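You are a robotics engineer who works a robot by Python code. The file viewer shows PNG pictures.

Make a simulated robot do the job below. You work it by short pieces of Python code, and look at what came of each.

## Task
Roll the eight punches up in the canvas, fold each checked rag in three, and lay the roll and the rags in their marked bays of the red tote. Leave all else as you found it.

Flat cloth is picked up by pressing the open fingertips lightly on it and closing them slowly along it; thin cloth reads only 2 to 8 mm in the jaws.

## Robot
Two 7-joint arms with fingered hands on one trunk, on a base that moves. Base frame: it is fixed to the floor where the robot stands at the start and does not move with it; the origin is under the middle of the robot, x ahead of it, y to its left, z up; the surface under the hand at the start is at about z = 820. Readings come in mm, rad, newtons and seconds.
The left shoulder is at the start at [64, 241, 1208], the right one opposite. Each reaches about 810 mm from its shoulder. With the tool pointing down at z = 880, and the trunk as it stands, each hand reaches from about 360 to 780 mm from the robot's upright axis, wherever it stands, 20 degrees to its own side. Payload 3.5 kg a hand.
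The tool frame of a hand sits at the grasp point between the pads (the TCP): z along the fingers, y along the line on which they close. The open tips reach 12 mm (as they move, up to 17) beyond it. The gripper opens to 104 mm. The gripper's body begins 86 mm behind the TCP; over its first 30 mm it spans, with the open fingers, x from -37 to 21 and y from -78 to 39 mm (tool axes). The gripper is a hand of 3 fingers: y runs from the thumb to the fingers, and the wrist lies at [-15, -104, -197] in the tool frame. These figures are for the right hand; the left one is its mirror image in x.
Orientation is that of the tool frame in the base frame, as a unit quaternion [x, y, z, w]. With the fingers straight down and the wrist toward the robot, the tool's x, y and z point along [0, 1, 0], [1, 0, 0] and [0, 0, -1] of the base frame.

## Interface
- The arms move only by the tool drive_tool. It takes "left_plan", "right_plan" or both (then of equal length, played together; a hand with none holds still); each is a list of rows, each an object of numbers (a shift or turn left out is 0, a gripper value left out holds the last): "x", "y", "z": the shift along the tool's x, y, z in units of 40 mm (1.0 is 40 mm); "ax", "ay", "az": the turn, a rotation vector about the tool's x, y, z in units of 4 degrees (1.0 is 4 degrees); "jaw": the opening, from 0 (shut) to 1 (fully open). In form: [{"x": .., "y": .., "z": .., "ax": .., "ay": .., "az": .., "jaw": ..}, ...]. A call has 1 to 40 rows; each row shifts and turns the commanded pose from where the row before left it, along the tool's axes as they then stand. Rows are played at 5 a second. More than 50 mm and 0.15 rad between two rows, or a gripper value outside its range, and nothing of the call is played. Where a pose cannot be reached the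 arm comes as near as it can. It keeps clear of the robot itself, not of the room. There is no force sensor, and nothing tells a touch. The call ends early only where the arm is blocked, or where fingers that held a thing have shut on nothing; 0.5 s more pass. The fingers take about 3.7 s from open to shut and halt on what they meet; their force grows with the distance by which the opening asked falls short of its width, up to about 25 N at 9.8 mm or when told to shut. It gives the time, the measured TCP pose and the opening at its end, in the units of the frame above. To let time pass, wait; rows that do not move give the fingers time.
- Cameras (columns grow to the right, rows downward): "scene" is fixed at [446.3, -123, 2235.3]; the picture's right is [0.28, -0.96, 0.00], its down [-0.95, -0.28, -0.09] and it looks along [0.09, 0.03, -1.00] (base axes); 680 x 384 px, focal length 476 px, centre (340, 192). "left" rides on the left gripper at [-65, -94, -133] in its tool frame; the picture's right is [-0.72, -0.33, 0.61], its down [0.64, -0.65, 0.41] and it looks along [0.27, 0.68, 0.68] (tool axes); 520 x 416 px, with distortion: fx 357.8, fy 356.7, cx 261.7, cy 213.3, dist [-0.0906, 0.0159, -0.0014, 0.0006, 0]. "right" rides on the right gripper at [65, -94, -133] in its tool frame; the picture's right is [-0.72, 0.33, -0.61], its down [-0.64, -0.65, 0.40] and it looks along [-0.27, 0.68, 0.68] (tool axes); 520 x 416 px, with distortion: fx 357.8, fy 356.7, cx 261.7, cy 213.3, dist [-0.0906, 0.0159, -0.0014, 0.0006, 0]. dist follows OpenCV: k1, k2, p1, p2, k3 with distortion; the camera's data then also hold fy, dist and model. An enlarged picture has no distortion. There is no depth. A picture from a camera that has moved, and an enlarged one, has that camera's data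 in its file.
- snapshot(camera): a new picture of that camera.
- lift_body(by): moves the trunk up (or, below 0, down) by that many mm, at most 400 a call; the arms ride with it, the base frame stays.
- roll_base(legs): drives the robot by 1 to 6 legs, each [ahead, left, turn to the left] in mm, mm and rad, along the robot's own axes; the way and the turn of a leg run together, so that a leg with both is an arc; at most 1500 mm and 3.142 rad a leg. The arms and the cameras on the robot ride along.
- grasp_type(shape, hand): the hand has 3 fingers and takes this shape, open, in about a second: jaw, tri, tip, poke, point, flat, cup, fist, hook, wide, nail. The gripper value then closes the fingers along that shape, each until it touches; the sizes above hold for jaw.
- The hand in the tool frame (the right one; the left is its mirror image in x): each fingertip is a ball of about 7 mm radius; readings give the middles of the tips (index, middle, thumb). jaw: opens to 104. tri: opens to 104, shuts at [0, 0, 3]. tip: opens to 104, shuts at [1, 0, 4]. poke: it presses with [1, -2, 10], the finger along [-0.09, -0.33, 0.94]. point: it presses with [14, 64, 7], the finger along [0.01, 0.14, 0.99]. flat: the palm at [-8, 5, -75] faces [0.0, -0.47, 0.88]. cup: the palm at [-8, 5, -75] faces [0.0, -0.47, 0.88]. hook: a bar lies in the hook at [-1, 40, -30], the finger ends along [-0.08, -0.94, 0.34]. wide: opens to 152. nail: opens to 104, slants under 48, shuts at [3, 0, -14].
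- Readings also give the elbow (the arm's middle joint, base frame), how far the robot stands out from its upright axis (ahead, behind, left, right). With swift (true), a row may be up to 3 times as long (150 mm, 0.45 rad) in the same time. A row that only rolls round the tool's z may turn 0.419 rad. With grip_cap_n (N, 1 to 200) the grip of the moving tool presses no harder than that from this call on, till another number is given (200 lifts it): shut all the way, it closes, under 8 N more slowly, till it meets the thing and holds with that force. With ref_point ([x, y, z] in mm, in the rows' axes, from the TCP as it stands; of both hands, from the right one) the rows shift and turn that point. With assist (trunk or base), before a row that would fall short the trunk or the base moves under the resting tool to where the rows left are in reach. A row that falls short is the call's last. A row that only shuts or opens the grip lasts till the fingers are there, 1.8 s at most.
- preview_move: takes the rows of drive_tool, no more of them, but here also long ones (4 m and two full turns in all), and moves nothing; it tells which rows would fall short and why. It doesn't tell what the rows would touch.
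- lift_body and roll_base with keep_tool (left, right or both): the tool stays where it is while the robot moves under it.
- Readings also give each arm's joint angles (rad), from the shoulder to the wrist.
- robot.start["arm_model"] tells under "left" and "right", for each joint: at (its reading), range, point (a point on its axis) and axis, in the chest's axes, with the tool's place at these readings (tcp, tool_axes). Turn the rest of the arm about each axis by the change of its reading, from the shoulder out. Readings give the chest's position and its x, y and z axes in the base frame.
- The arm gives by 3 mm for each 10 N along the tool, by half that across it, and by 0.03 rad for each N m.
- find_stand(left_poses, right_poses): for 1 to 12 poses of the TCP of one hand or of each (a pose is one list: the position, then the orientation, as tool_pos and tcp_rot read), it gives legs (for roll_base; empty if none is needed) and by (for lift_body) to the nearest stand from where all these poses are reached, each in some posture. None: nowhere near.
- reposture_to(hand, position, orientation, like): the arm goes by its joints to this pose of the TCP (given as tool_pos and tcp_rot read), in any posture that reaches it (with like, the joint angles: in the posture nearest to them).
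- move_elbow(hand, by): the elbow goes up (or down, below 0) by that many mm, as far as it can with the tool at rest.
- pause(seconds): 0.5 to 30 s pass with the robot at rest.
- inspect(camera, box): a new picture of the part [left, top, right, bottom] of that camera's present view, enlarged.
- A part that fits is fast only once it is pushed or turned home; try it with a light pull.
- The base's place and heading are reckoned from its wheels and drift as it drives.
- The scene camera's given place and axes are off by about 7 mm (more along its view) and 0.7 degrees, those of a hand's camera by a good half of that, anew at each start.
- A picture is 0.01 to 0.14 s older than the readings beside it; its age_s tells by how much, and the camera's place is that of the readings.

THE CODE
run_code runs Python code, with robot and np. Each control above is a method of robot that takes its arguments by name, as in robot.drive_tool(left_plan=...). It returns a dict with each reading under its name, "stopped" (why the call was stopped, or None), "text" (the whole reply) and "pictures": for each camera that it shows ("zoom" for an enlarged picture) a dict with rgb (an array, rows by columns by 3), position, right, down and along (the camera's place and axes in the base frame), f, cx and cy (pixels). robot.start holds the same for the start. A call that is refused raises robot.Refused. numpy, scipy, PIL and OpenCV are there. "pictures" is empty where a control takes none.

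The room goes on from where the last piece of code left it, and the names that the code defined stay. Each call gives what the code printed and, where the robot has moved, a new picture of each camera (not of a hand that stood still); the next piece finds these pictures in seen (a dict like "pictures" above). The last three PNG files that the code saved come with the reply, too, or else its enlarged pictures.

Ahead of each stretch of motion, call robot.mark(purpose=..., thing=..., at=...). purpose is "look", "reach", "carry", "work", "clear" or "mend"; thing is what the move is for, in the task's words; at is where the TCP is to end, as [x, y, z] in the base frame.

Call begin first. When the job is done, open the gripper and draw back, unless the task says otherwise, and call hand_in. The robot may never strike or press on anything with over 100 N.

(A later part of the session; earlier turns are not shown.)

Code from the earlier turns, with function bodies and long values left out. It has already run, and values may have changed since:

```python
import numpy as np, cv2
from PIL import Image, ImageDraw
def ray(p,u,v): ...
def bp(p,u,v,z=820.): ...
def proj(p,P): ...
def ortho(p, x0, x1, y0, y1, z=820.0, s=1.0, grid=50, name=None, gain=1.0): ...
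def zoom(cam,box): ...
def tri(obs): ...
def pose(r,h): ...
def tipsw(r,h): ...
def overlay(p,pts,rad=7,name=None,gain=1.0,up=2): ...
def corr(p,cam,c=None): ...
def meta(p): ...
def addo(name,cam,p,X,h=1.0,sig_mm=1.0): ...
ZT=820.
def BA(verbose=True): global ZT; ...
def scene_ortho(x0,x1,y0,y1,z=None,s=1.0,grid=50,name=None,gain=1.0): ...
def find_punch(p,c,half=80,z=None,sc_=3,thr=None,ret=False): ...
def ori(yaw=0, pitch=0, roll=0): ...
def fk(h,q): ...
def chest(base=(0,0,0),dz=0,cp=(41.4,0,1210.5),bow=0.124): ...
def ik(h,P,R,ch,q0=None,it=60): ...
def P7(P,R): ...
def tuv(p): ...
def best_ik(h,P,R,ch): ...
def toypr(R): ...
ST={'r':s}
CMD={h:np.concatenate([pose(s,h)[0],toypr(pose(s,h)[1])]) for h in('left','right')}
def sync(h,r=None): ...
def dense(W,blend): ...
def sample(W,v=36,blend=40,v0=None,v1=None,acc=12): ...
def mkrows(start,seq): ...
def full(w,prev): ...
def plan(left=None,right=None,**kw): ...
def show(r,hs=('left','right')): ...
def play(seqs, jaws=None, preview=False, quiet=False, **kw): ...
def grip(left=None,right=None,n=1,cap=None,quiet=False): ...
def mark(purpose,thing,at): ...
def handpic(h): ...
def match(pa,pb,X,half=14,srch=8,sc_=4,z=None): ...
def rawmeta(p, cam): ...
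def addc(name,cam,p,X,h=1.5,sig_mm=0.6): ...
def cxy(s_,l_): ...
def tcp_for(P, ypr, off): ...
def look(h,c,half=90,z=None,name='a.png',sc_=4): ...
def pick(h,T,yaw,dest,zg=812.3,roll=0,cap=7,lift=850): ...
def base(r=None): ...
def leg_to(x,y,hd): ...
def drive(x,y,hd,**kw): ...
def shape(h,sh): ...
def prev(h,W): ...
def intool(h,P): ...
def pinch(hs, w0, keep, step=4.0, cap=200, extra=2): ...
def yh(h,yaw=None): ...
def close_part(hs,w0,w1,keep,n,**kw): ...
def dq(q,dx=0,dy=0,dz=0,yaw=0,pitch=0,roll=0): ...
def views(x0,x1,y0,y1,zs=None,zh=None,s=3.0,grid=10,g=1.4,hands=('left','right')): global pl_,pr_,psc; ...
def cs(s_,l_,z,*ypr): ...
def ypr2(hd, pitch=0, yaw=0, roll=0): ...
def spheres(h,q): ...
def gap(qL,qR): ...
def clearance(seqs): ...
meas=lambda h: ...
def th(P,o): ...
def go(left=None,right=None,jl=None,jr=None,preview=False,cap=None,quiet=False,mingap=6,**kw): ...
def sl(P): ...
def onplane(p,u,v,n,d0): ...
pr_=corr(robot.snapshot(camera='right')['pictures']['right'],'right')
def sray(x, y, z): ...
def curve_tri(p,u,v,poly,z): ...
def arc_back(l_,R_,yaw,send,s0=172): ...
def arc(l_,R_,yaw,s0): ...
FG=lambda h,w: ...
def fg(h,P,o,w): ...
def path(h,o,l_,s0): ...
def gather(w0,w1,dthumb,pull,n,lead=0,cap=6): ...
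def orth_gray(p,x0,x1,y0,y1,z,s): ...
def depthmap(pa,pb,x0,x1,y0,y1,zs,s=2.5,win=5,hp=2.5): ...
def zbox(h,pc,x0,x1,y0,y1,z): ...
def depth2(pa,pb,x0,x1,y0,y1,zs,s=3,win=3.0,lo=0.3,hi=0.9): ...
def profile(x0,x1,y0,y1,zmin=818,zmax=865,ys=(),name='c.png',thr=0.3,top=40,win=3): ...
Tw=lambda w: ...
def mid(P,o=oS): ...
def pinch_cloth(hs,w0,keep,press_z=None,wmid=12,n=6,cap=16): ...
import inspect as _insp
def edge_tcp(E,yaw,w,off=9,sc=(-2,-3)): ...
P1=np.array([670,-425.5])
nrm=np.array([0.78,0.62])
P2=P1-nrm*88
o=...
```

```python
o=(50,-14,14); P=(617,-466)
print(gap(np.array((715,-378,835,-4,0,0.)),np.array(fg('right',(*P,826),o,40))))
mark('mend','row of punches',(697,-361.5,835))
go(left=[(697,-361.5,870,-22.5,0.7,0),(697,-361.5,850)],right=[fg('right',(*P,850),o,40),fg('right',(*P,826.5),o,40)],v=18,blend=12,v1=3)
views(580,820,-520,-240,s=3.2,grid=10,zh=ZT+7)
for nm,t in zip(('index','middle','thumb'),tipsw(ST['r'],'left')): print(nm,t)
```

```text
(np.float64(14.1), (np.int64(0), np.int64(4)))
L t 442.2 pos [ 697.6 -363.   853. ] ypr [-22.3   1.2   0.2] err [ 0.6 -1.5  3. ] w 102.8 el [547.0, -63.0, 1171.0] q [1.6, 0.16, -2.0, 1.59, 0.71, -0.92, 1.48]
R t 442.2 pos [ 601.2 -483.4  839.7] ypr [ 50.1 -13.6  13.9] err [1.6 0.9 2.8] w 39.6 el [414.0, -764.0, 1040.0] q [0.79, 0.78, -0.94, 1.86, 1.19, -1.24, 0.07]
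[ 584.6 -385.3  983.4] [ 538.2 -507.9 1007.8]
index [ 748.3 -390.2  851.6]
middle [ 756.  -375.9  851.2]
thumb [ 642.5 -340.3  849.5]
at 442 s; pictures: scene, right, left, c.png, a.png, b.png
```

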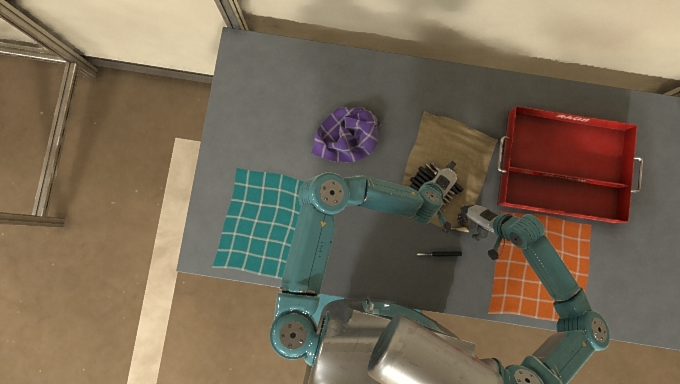

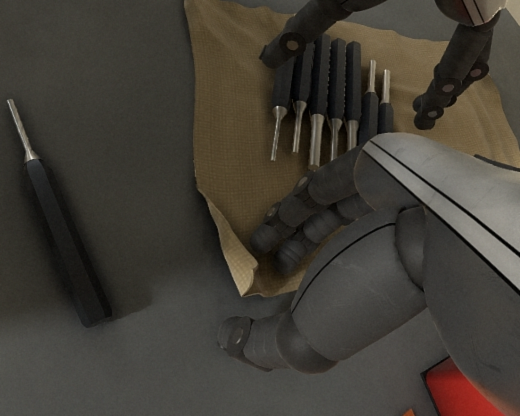

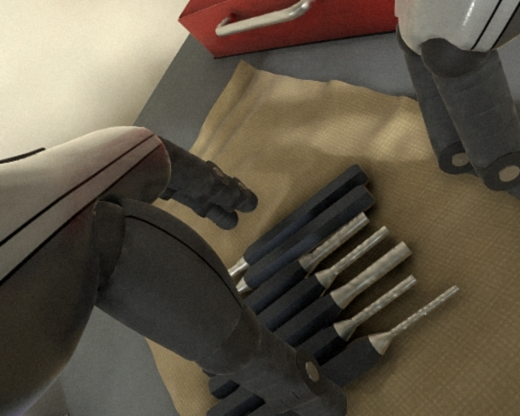

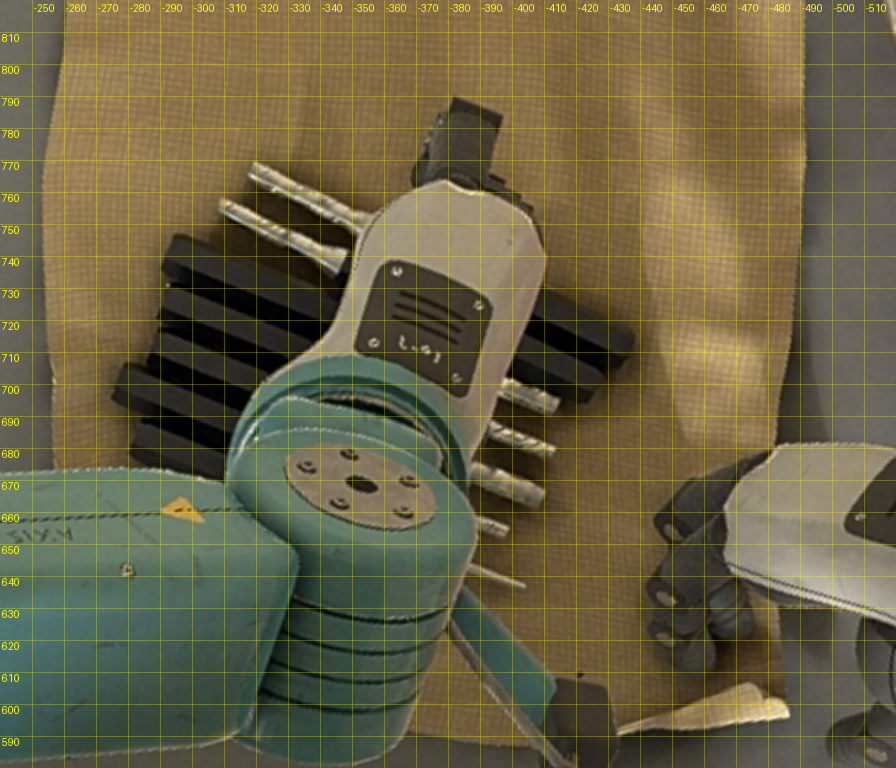

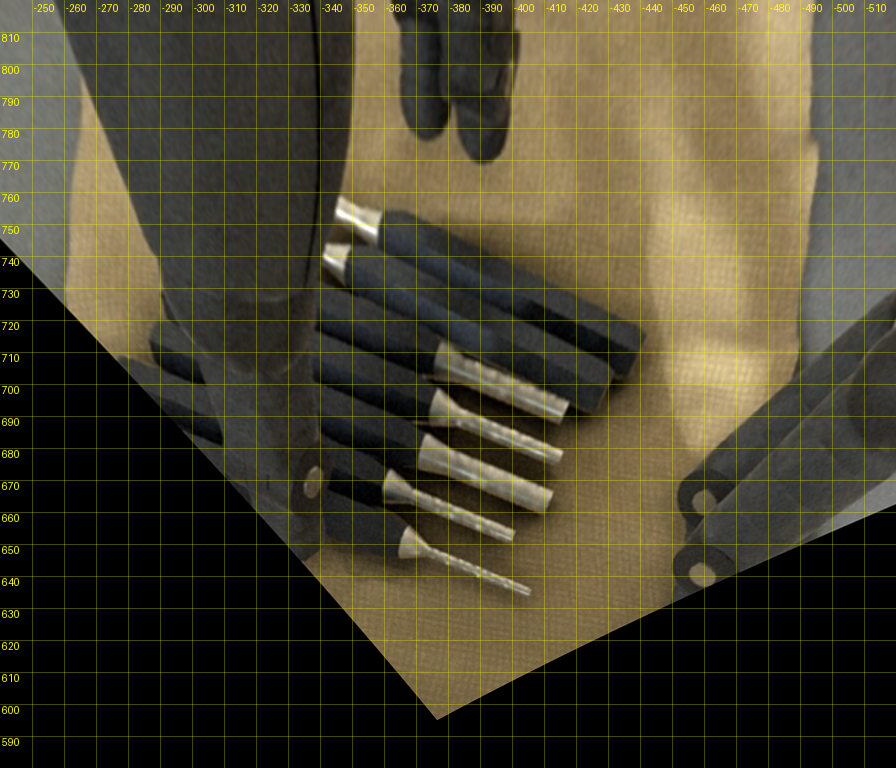

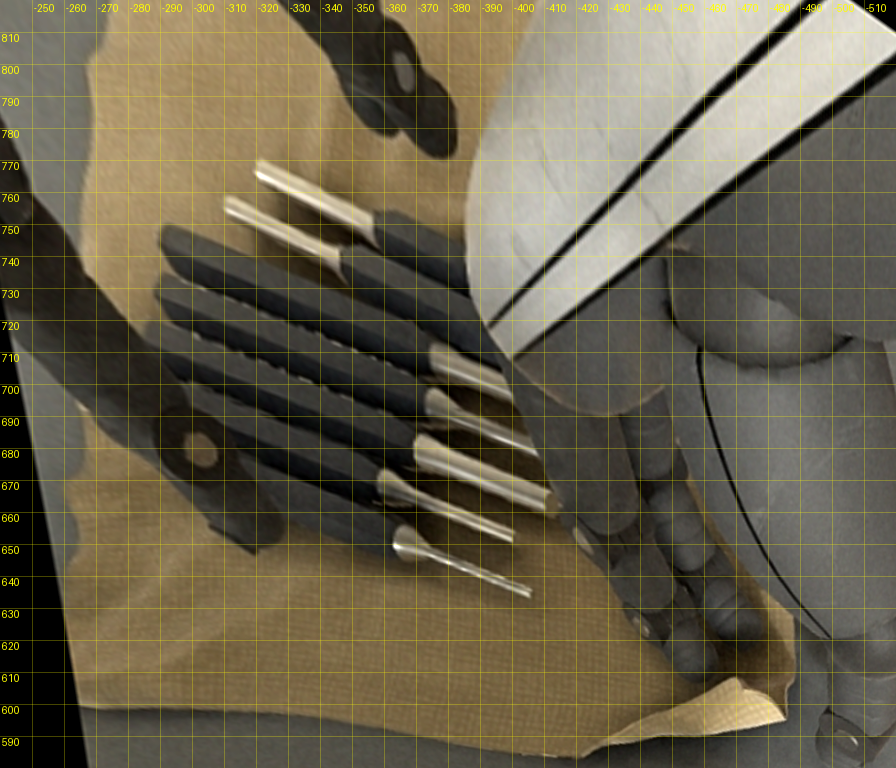

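```python
sync('left')
go(left=[(697,-362.5,834.3,-22.5,0.7,0)],v=8,v1=3)
r=grip(left=0,cap=6); print(r['left_fingertips'])
views(580,820,-520,-240,s=3.2,grid=10,zh=ZT+7,hands=('right',))
```

```text
L t 443.4 pos [ 696.6 -362.9  834.6] ypr [-22.4   0.5   0.2] err [-0.4 -0.4  0.3] w 102.8 el [545.0, -67.0, 1158.0] q [1.56, 0.14, -2.01, 1.54, 0.7, -0.9, 1.47]
L t 448.9 pos [ 696.7 -362.9  835.3] ypr [-22.4   0.5   0.2] err [-0.3 -0.4  1. ] w 80.0 el [545.0, -67.0, 1158.0] q [1.56, 0.14, -2.01, 1.54, 0.7, -0.9, 1.47]
[[-6.4, 44.2, 4.8], [10.4, 45.7, 3.9], [-0.1, -46.0, 3.1]]
[ 585.  -385.8  966.6] [ 537.  -508.3 1008.6]
at 449 s; pictures: scene, left, c.png, b.png
```

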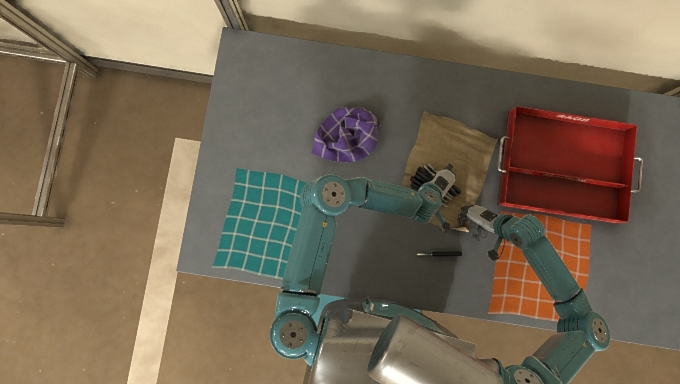

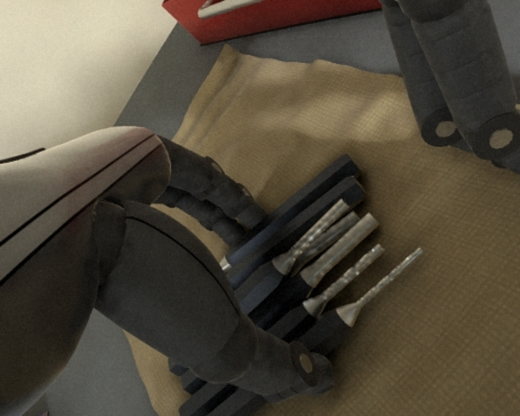

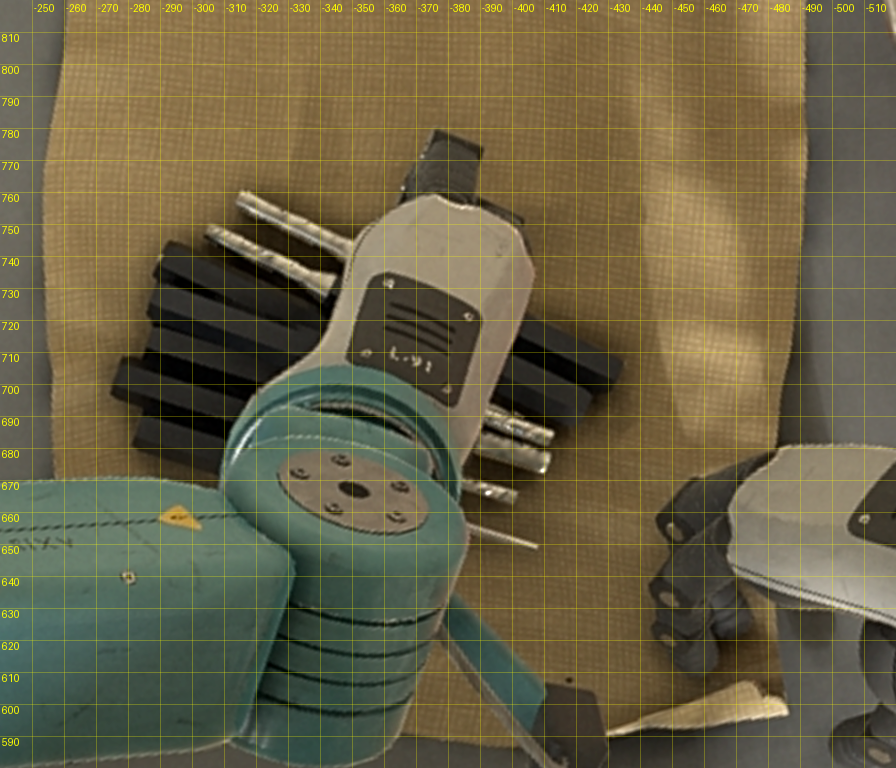

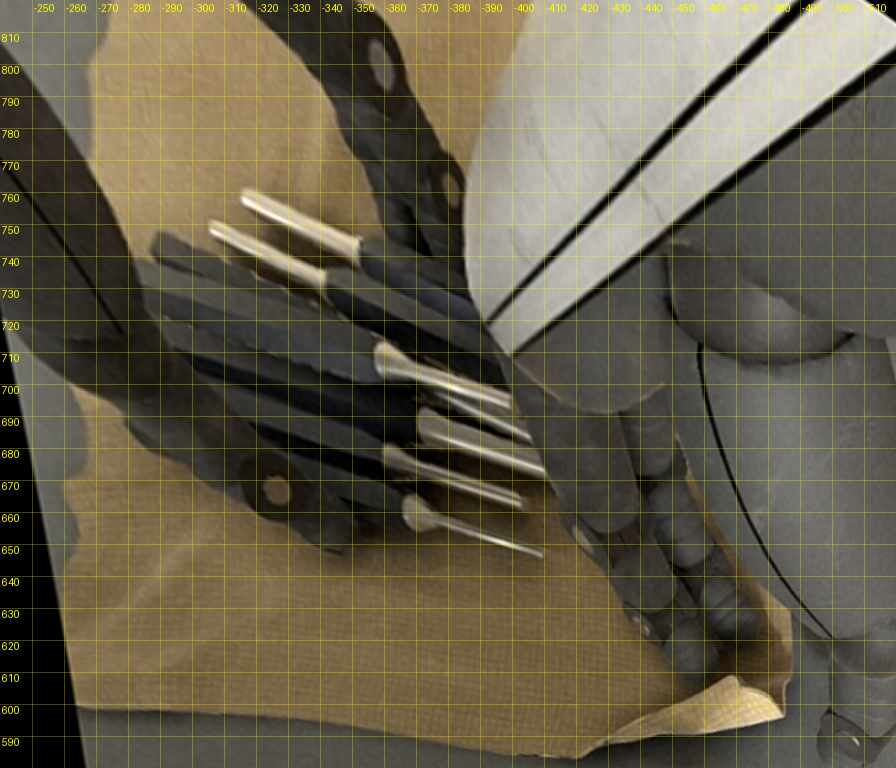

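```python
mark('mend','row of punches',(712,-377,834.5))
go(left=[(712,-377,834.5,-6,0.7,0)],v=3,v0=2,v1=2)
print(ST['r']['left_fingertips'])
views(580,820,-520,-240,s=3.2,grid=10,zh=ZT+7)
```

```text
L t 455.7 pos [ 712.5 -376.9  835.1] ypr [-6.3  0.6  0.1] err [0.5 0.1 0.6] w 74.4 el [544.0, -104.0, 1147.0] q [1.52, 0.02, -1.96, 1.4, 0.73, -1.09, 1.64]
[[-5.8, 42.4, 4.2], [10.4, 43.9, 3.8], [-0.3, -45.6, 2.5]]
[ 611.5 -430.   966.6] [ 537.1 -508.4 1008.5]
at 456 s; pictures: scene, left, c.png, a.png, b.png
```

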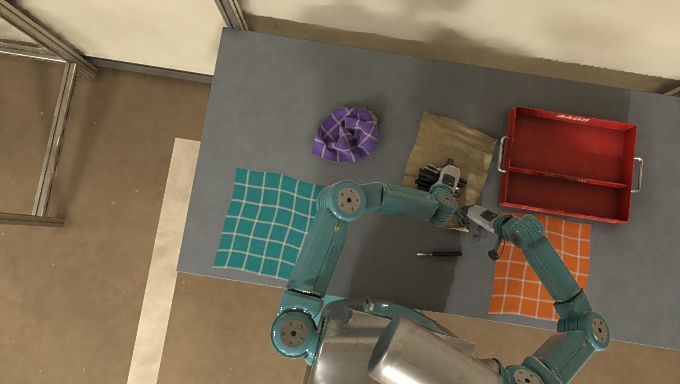

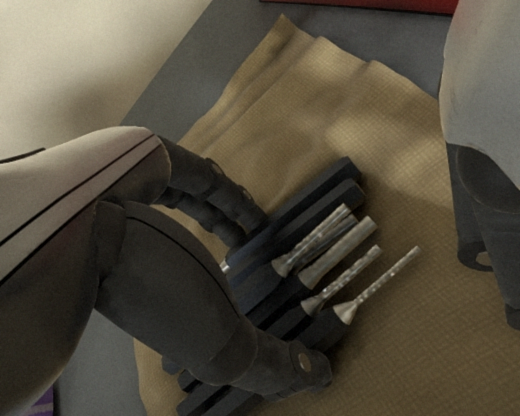

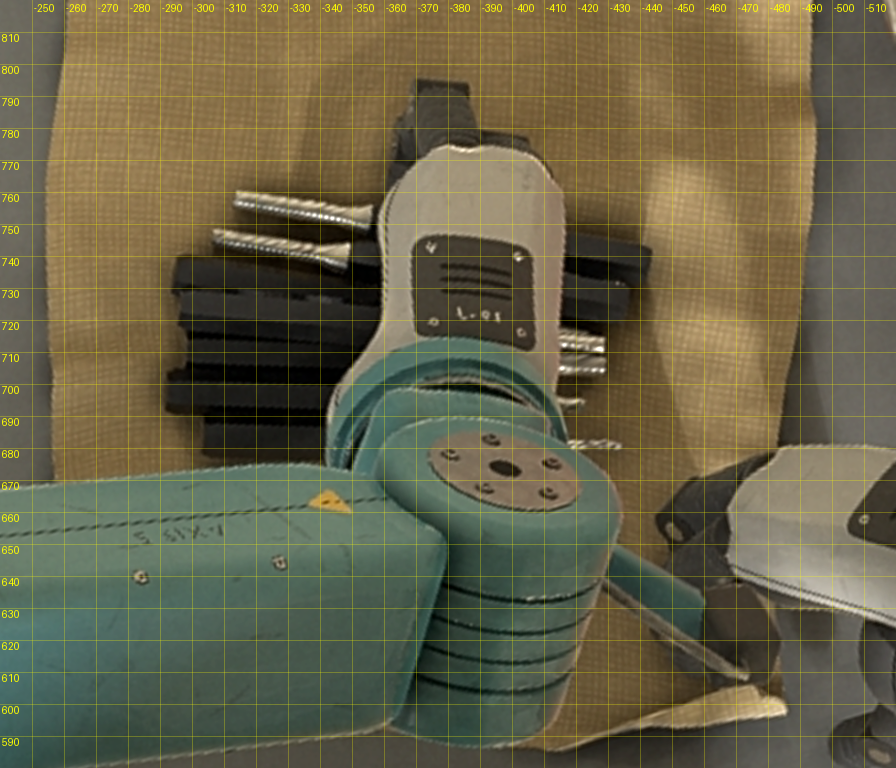

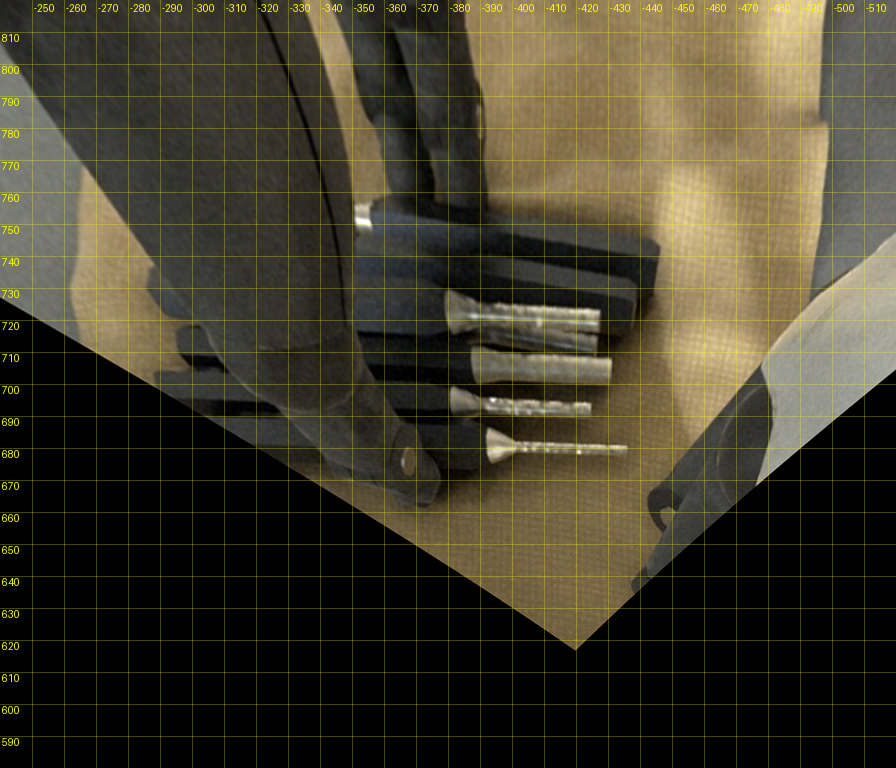

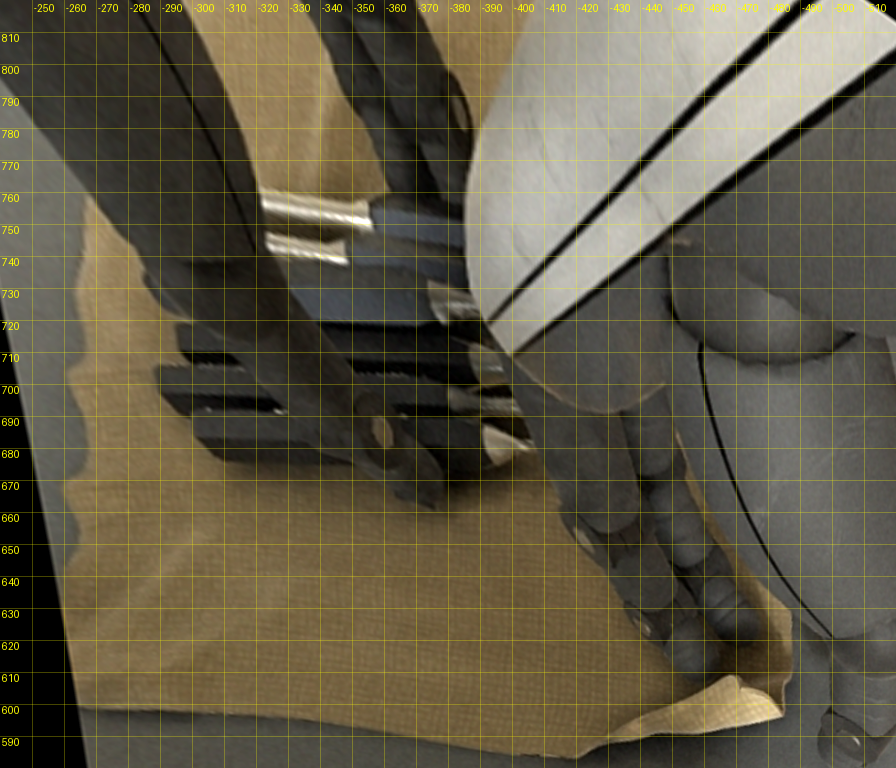

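```python
print(find_punch(pr_,(514,-440),half=60,thr=42))
I,p=scene_ortho(460,560,-510,-340,z=ZT+6,s=5,grid=10,name='c.png',gain=2.0)
ortho(pr_,460,560,-510,-340,z=ZT+6,s=5,grid=10,name='b.png',gain=2.2)
go(right=[dq(CMD['right'],0,0,25),(512,-441,870,16.6,0,0),(512,-441,812.3)],v=25,blend=15,preview=True)
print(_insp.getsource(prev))
```

```text
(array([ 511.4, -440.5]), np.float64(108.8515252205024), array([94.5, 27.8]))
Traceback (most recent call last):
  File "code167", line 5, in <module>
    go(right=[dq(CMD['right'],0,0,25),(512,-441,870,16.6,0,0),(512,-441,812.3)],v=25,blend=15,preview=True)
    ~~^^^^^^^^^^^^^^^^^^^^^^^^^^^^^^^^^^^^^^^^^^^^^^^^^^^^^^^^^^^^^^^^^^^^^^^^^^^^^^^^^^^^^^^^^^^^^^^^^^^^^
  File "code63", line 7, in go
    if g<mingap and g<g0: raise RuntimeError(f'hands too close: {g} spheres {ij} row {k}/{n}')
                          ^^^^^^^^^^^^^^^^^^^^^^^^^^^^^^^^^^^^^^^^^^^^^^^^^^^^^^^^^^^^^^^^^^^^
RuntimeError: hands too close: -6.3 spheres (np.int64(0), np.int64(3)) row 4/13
at 458 s; pictures: c.png, b.png
```

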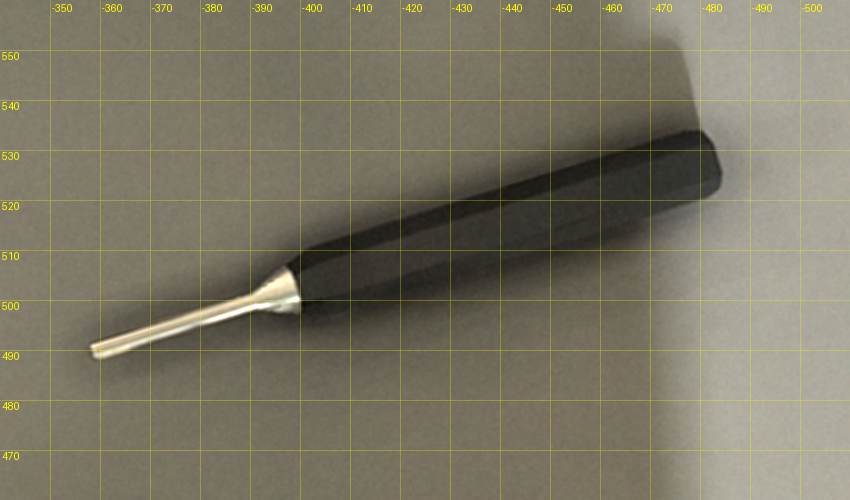

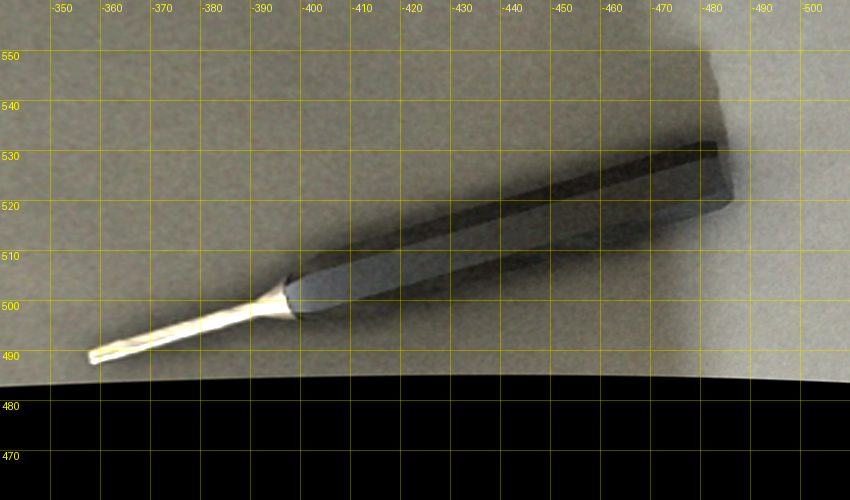

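```python
mark('mend','canvas with the punches',(712,-337,830))
go(left=[(712,-377,834.5),(712,-377,829.8)],right=[dq(CMD['right'],-2,-6,22),(560,-510,885,35,-5,5)],v=16,blend=12)
go(left=[(712,-337,829.8,-1)],right=[(520,-470,885,20,0,0)],v=7,v0=3,v1=3)
print(ST['r']['left_fingertips'])
views(480,940,-520,-180,s=2.1,grid=20,zh=ZT+7,hands=('left',))
go(right=[(512.5,-438,870,16.6,0,0),(512.5,-438,812.3)],v=25,blend=15,preview=True,mingap=-50)
```

```text
L t 460.2 pos [ 713.9 -377.2  833.3] ypr [-6.3  0.8  0. ] err [ 1.9 -0.2  3.5] w 74.2 el [543.0, -104.0, 1145.0] q [1.52, 0.02, -1.96, 1.4, 0.72, -1.09, 1.64]
R t 460.2 pos [ 559.6 -510.   885.9] ypr [35.1 -5.1  5. ] err [-0.4  0.   0.9] w 40.4 el [354.0, -820.0, 1070.0] q [0.61, 1.05, -0.83, 2.34, 0.86, -1.16, 0.53]
Traceback (most recent call last):
  File "code168", line 4, in <module>
    go(left=[(712,-337,829.8,-1)],right=[(520,-470,885,20,0,0)],v=7,v0=3,v1=3)
    ~~^^^^^^^^^^^^^^^^^^^^^^^^^^^^^^^^^^^^^^^^^^^^^^^^^^^^^^^^^^^^^^^^^^^^^^^^
  File "code63", line 12, in go
    if 'every row is in reach' not in t: raise RuntimeError('not in reach: '+t[:400])
                                         ^^^^^^^^^^^^^^^^^^^^^^^^^^^^^^^^^^^^^^^^^^^^
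RuntimeError: not in reach: right hand would fall short: row 10, 11, 12, 13 (row 10: joint 4 at its end (1 is at the shoulder); short by 6.0 mm and 0.017 rad; the last pose is in reach with the trunk moved by 50.0 mm; with assist the robot looks for a place from which the rows are in reach)
left fingertips at the last pose, as now bent (base frame): [[755.0, -344.0, 826.0], [757.0, -327.0, 826.0], [667.0, -336.0, 827.0]]
rig
at 460 s; pictures: scene, right
```

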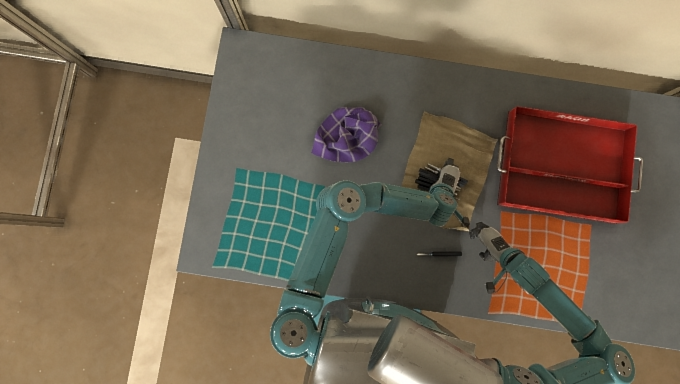

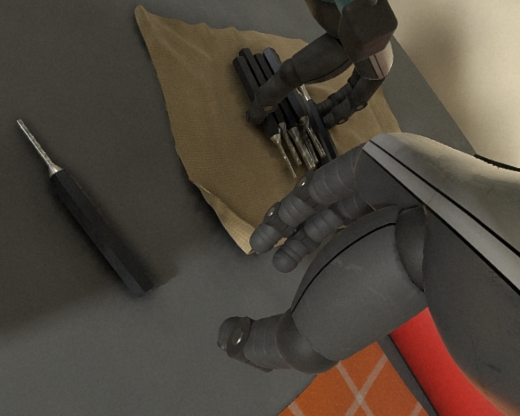

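```python
go(left=[(712,-337,829.8,-1)],v=7,v0=3,v1=3)
print(ST['r']['left_fingertips'])
views(480,940,-520,-180,s=2.1,grid=20,zh=ZT+7,hands=('right',))
```

```text
L t 463.9 pos [ 713.7 -338.8  832.8] ypr [-1.3  0.6 -0.1] err [ 1.7 -1.8  3. ] w 71.2 el [544.0, -76.0, 1149.0] q [1.53, 0.11, -1.98, 1.49, 0.7, -1.13, 1.72]
[[-6.7, 42.7, 3.8], [10.6, 42.2, 3.8], [-1.0, -43.3, 2.5]]
[ 618.  -400.3  964.6] [ 459.  -513.7 1036.1]
at 464 s; pictures: scene, left, c.png, b.png
```

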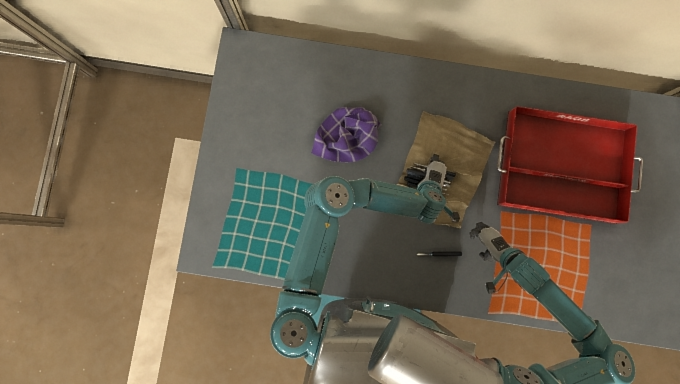

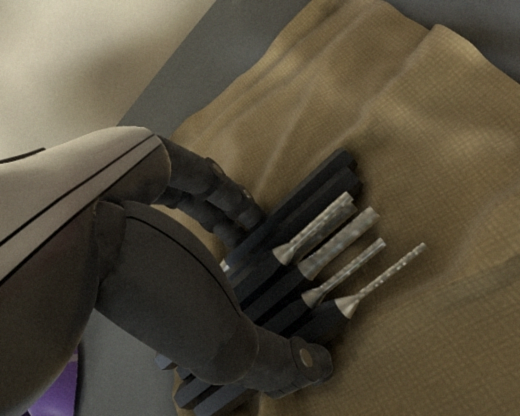

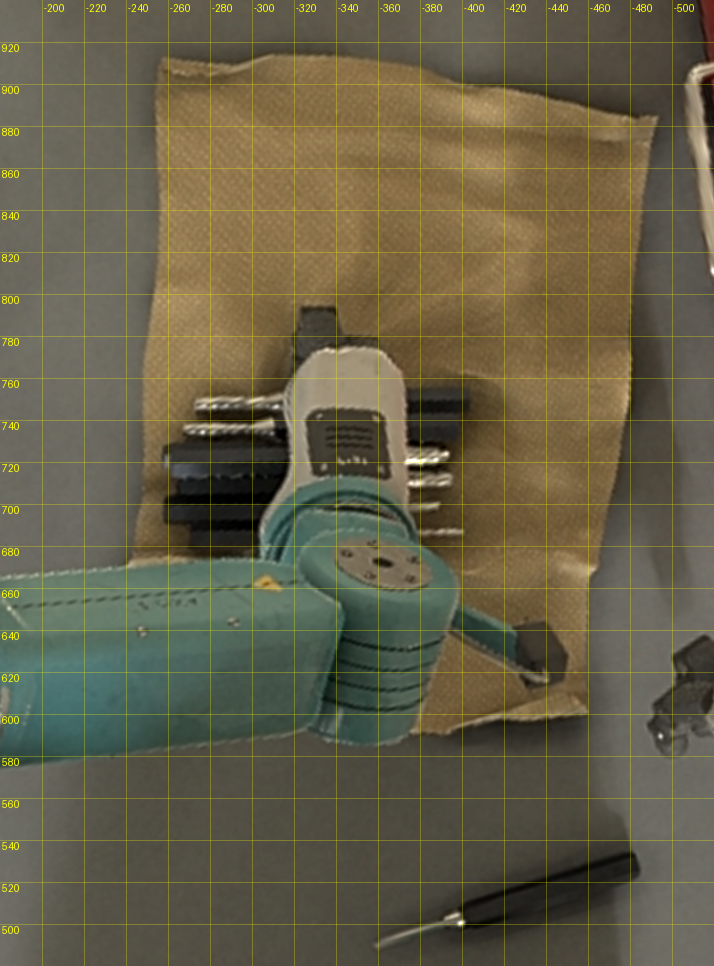

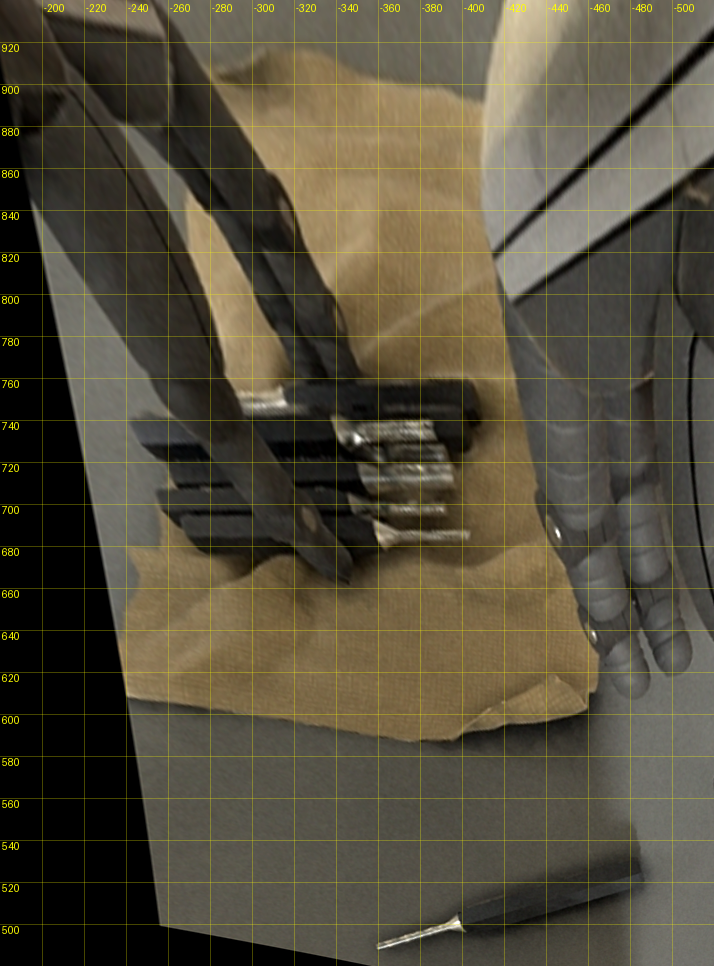

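```python
mark('mend','row of punches',(712,-364,834.5))
go(left=[(712,-337,835,-1),(711,-364,834.8,-8.5)],v=6,blend=2,v0=3,v1=3)
print(ST['r']['left_fingertips'])
views(560,940,-520,-200,s=2.5,grid=20,zh=ZT+7,hands=('right',))
for z in (845,835):
    try: go(right=[(545,-480,865,25,-2,2),(515,-442,z,16.6,0,0),(512.5,-438,812.3)],v=25,blend=10,preview=True,mingap=-50)
    except Exception as e: print(e)
```

```text
L t 466.5 pos [ 711.1 -364.   835.4] ypr [-8.4  0.5  0.2] err [0.1 0.  0.6] w 70.8 el [545.0, -88.0, 1149.0] q [1.53, 0.07, -1.97, 1.46, 0.72, -1.07, 1.62]
[[-6.2, 41.7, 4.1], [11.0, 43.2, 4.5], [0.3, -43.3, 3.7]]
[ 608.8 -413.7  967.2] [ 459.3 -513.5 1036.1]
8 rows; every row is in reach
right fingertips at the last pose, as now bent (base frame): [[536.0, -425.0, 808.0], [541.0, -441.0, 808.0], [486.0, -446.0, 809.0]]
7 rows; every row is in reach
right fingertips at the last pose, as now bent (base frame): [[537.0, -425.0, 808.0], [542.0, -441.0, 808.0], [486.0, -446.0, 810.0]]
at 467 s; pictures: scene, left, c.png, b.png
```

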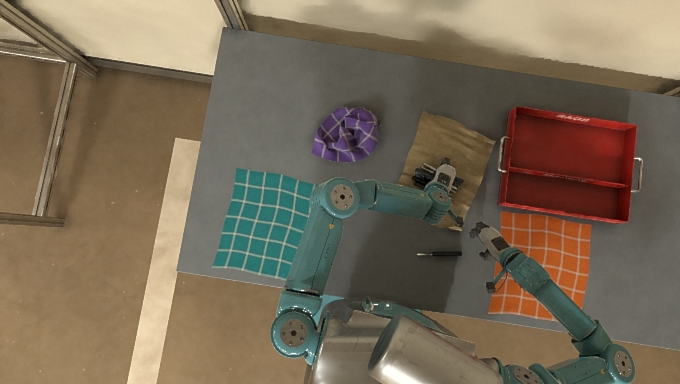

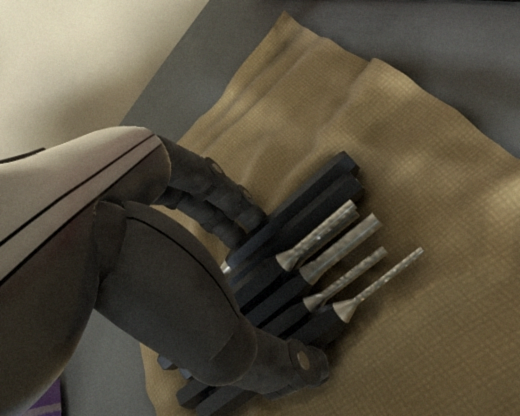

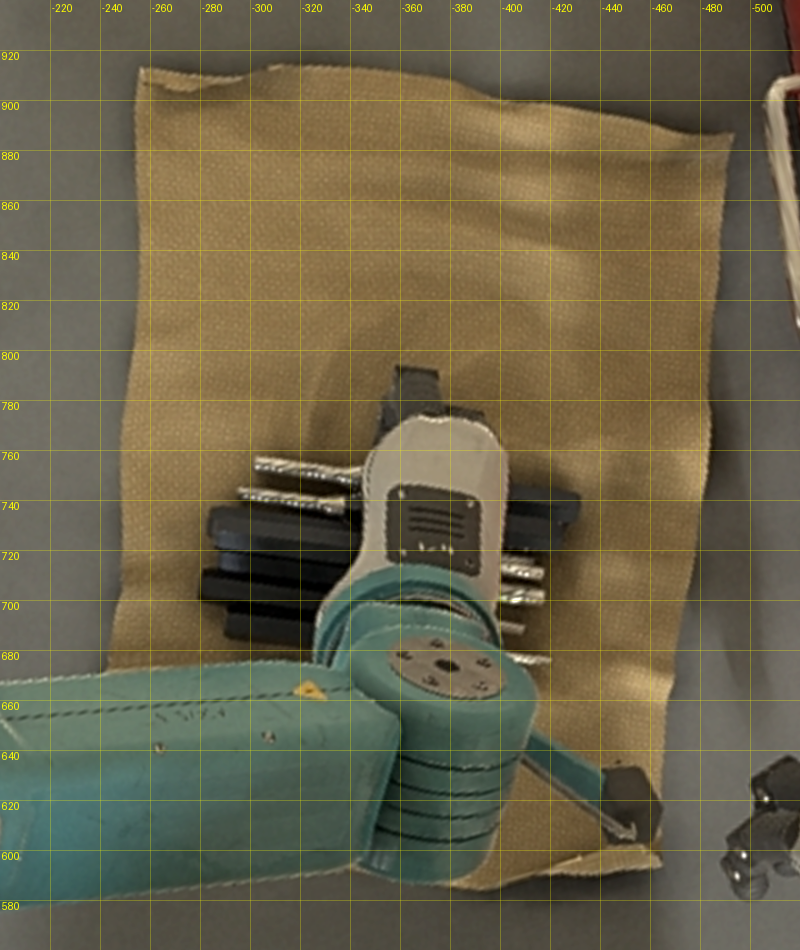

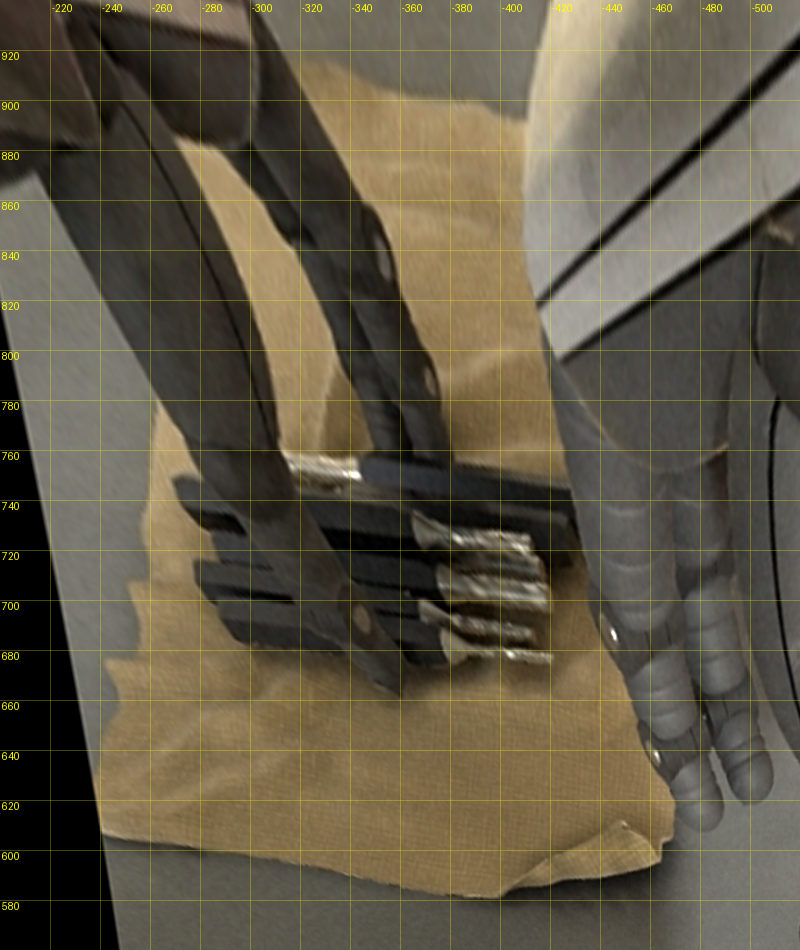

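```python
mark('work','punches',CMD['left'])
r=grip(left=0,cap=18,n=2); print(r['left_fingertips'])
z1=zoom('left',(130,130,440,416)); Image.fromarray(np.clip(z1['rgb']*2.0,0,255).astype(np.uint8)).save('a.png')
```

```text
L t 468.0 pos [ 711.1 -364.   836.2] ypr [-8.4  0.5  0.2] err [0.1 0.  1.4] w 68.6 el [545.0, -88.0, 1149.0] q [1.53, 0.07, -1.97, 1.46, 0.72, -1.07, 1.61]
[[-6.2, 41.7, 4.1], [11.6, 42.4, 4.0], [0.3, -42.1, 3.1]]
at 468 s; pictures: scene, a.png
```

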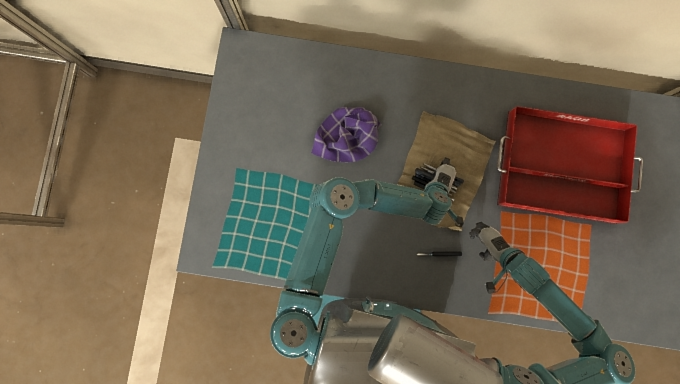

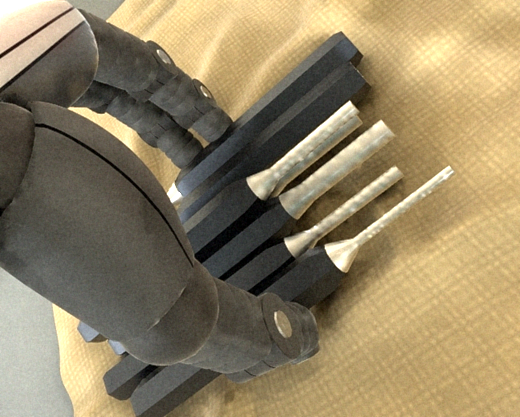

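```python
mark('clear','row of punches',(660,-250,900))
grip(left=90,quiet=True,cap=16)
shape('right','nail')
mark('reach','eighth punch',(512.5,-438,835))
go(left=[(711,-364,875),(680,-300,895,-12,0,0),(650,-255,895,-12,0,0)],right=[(552,-495,875,30,-3,3),(528,-460,850,20,0,0),(513,-439,836,16.6,0,0)],jr=24,v=20,blend=15,v1=4)
views(460,800,-520,-220,s=2.8,grid=10,zh=ZT+7)
print(ST['r']['right_fingertips'], tipsw(ST['r'],'right'))
```

```text
L t 472.6 pos [ 650.9 -255.4  896.3] ypr [-12.   -0.2  -0. ] err [ 0.9 -0.4  1.3] w 90.0 el [523.0, 38.0, 1201.0] q [1.7, 0.5, -2.0, 2.05, 0.68, -1.14, 1.64]
R t 472.6 pos [ 513.1 -439.5  836.4] ypr [16.7 -0.2 -0.1] err [ 0.1 -0.5  0.4] w 24.4 el [335.0, -745.0, 976.0] q [0.38, 0.7, -1.06, 2.44, 0.05, -1.51, 0.96]
[ 546.7 -298.3 1029.1] [ 400.6 -402.7  973.8]
[[1.4, 19.3, -14.7], [-9.0, -4.0, -49.0], [2.1, -19.6, -15.6]] [[ 531.2 -432.6  851. ]
 [ 512.  -449.1  885.4]
 [ 493.8 -443.1  852.1]]
at 473 s; pictures: scene, right, left, c.png, a.png, b.png
```

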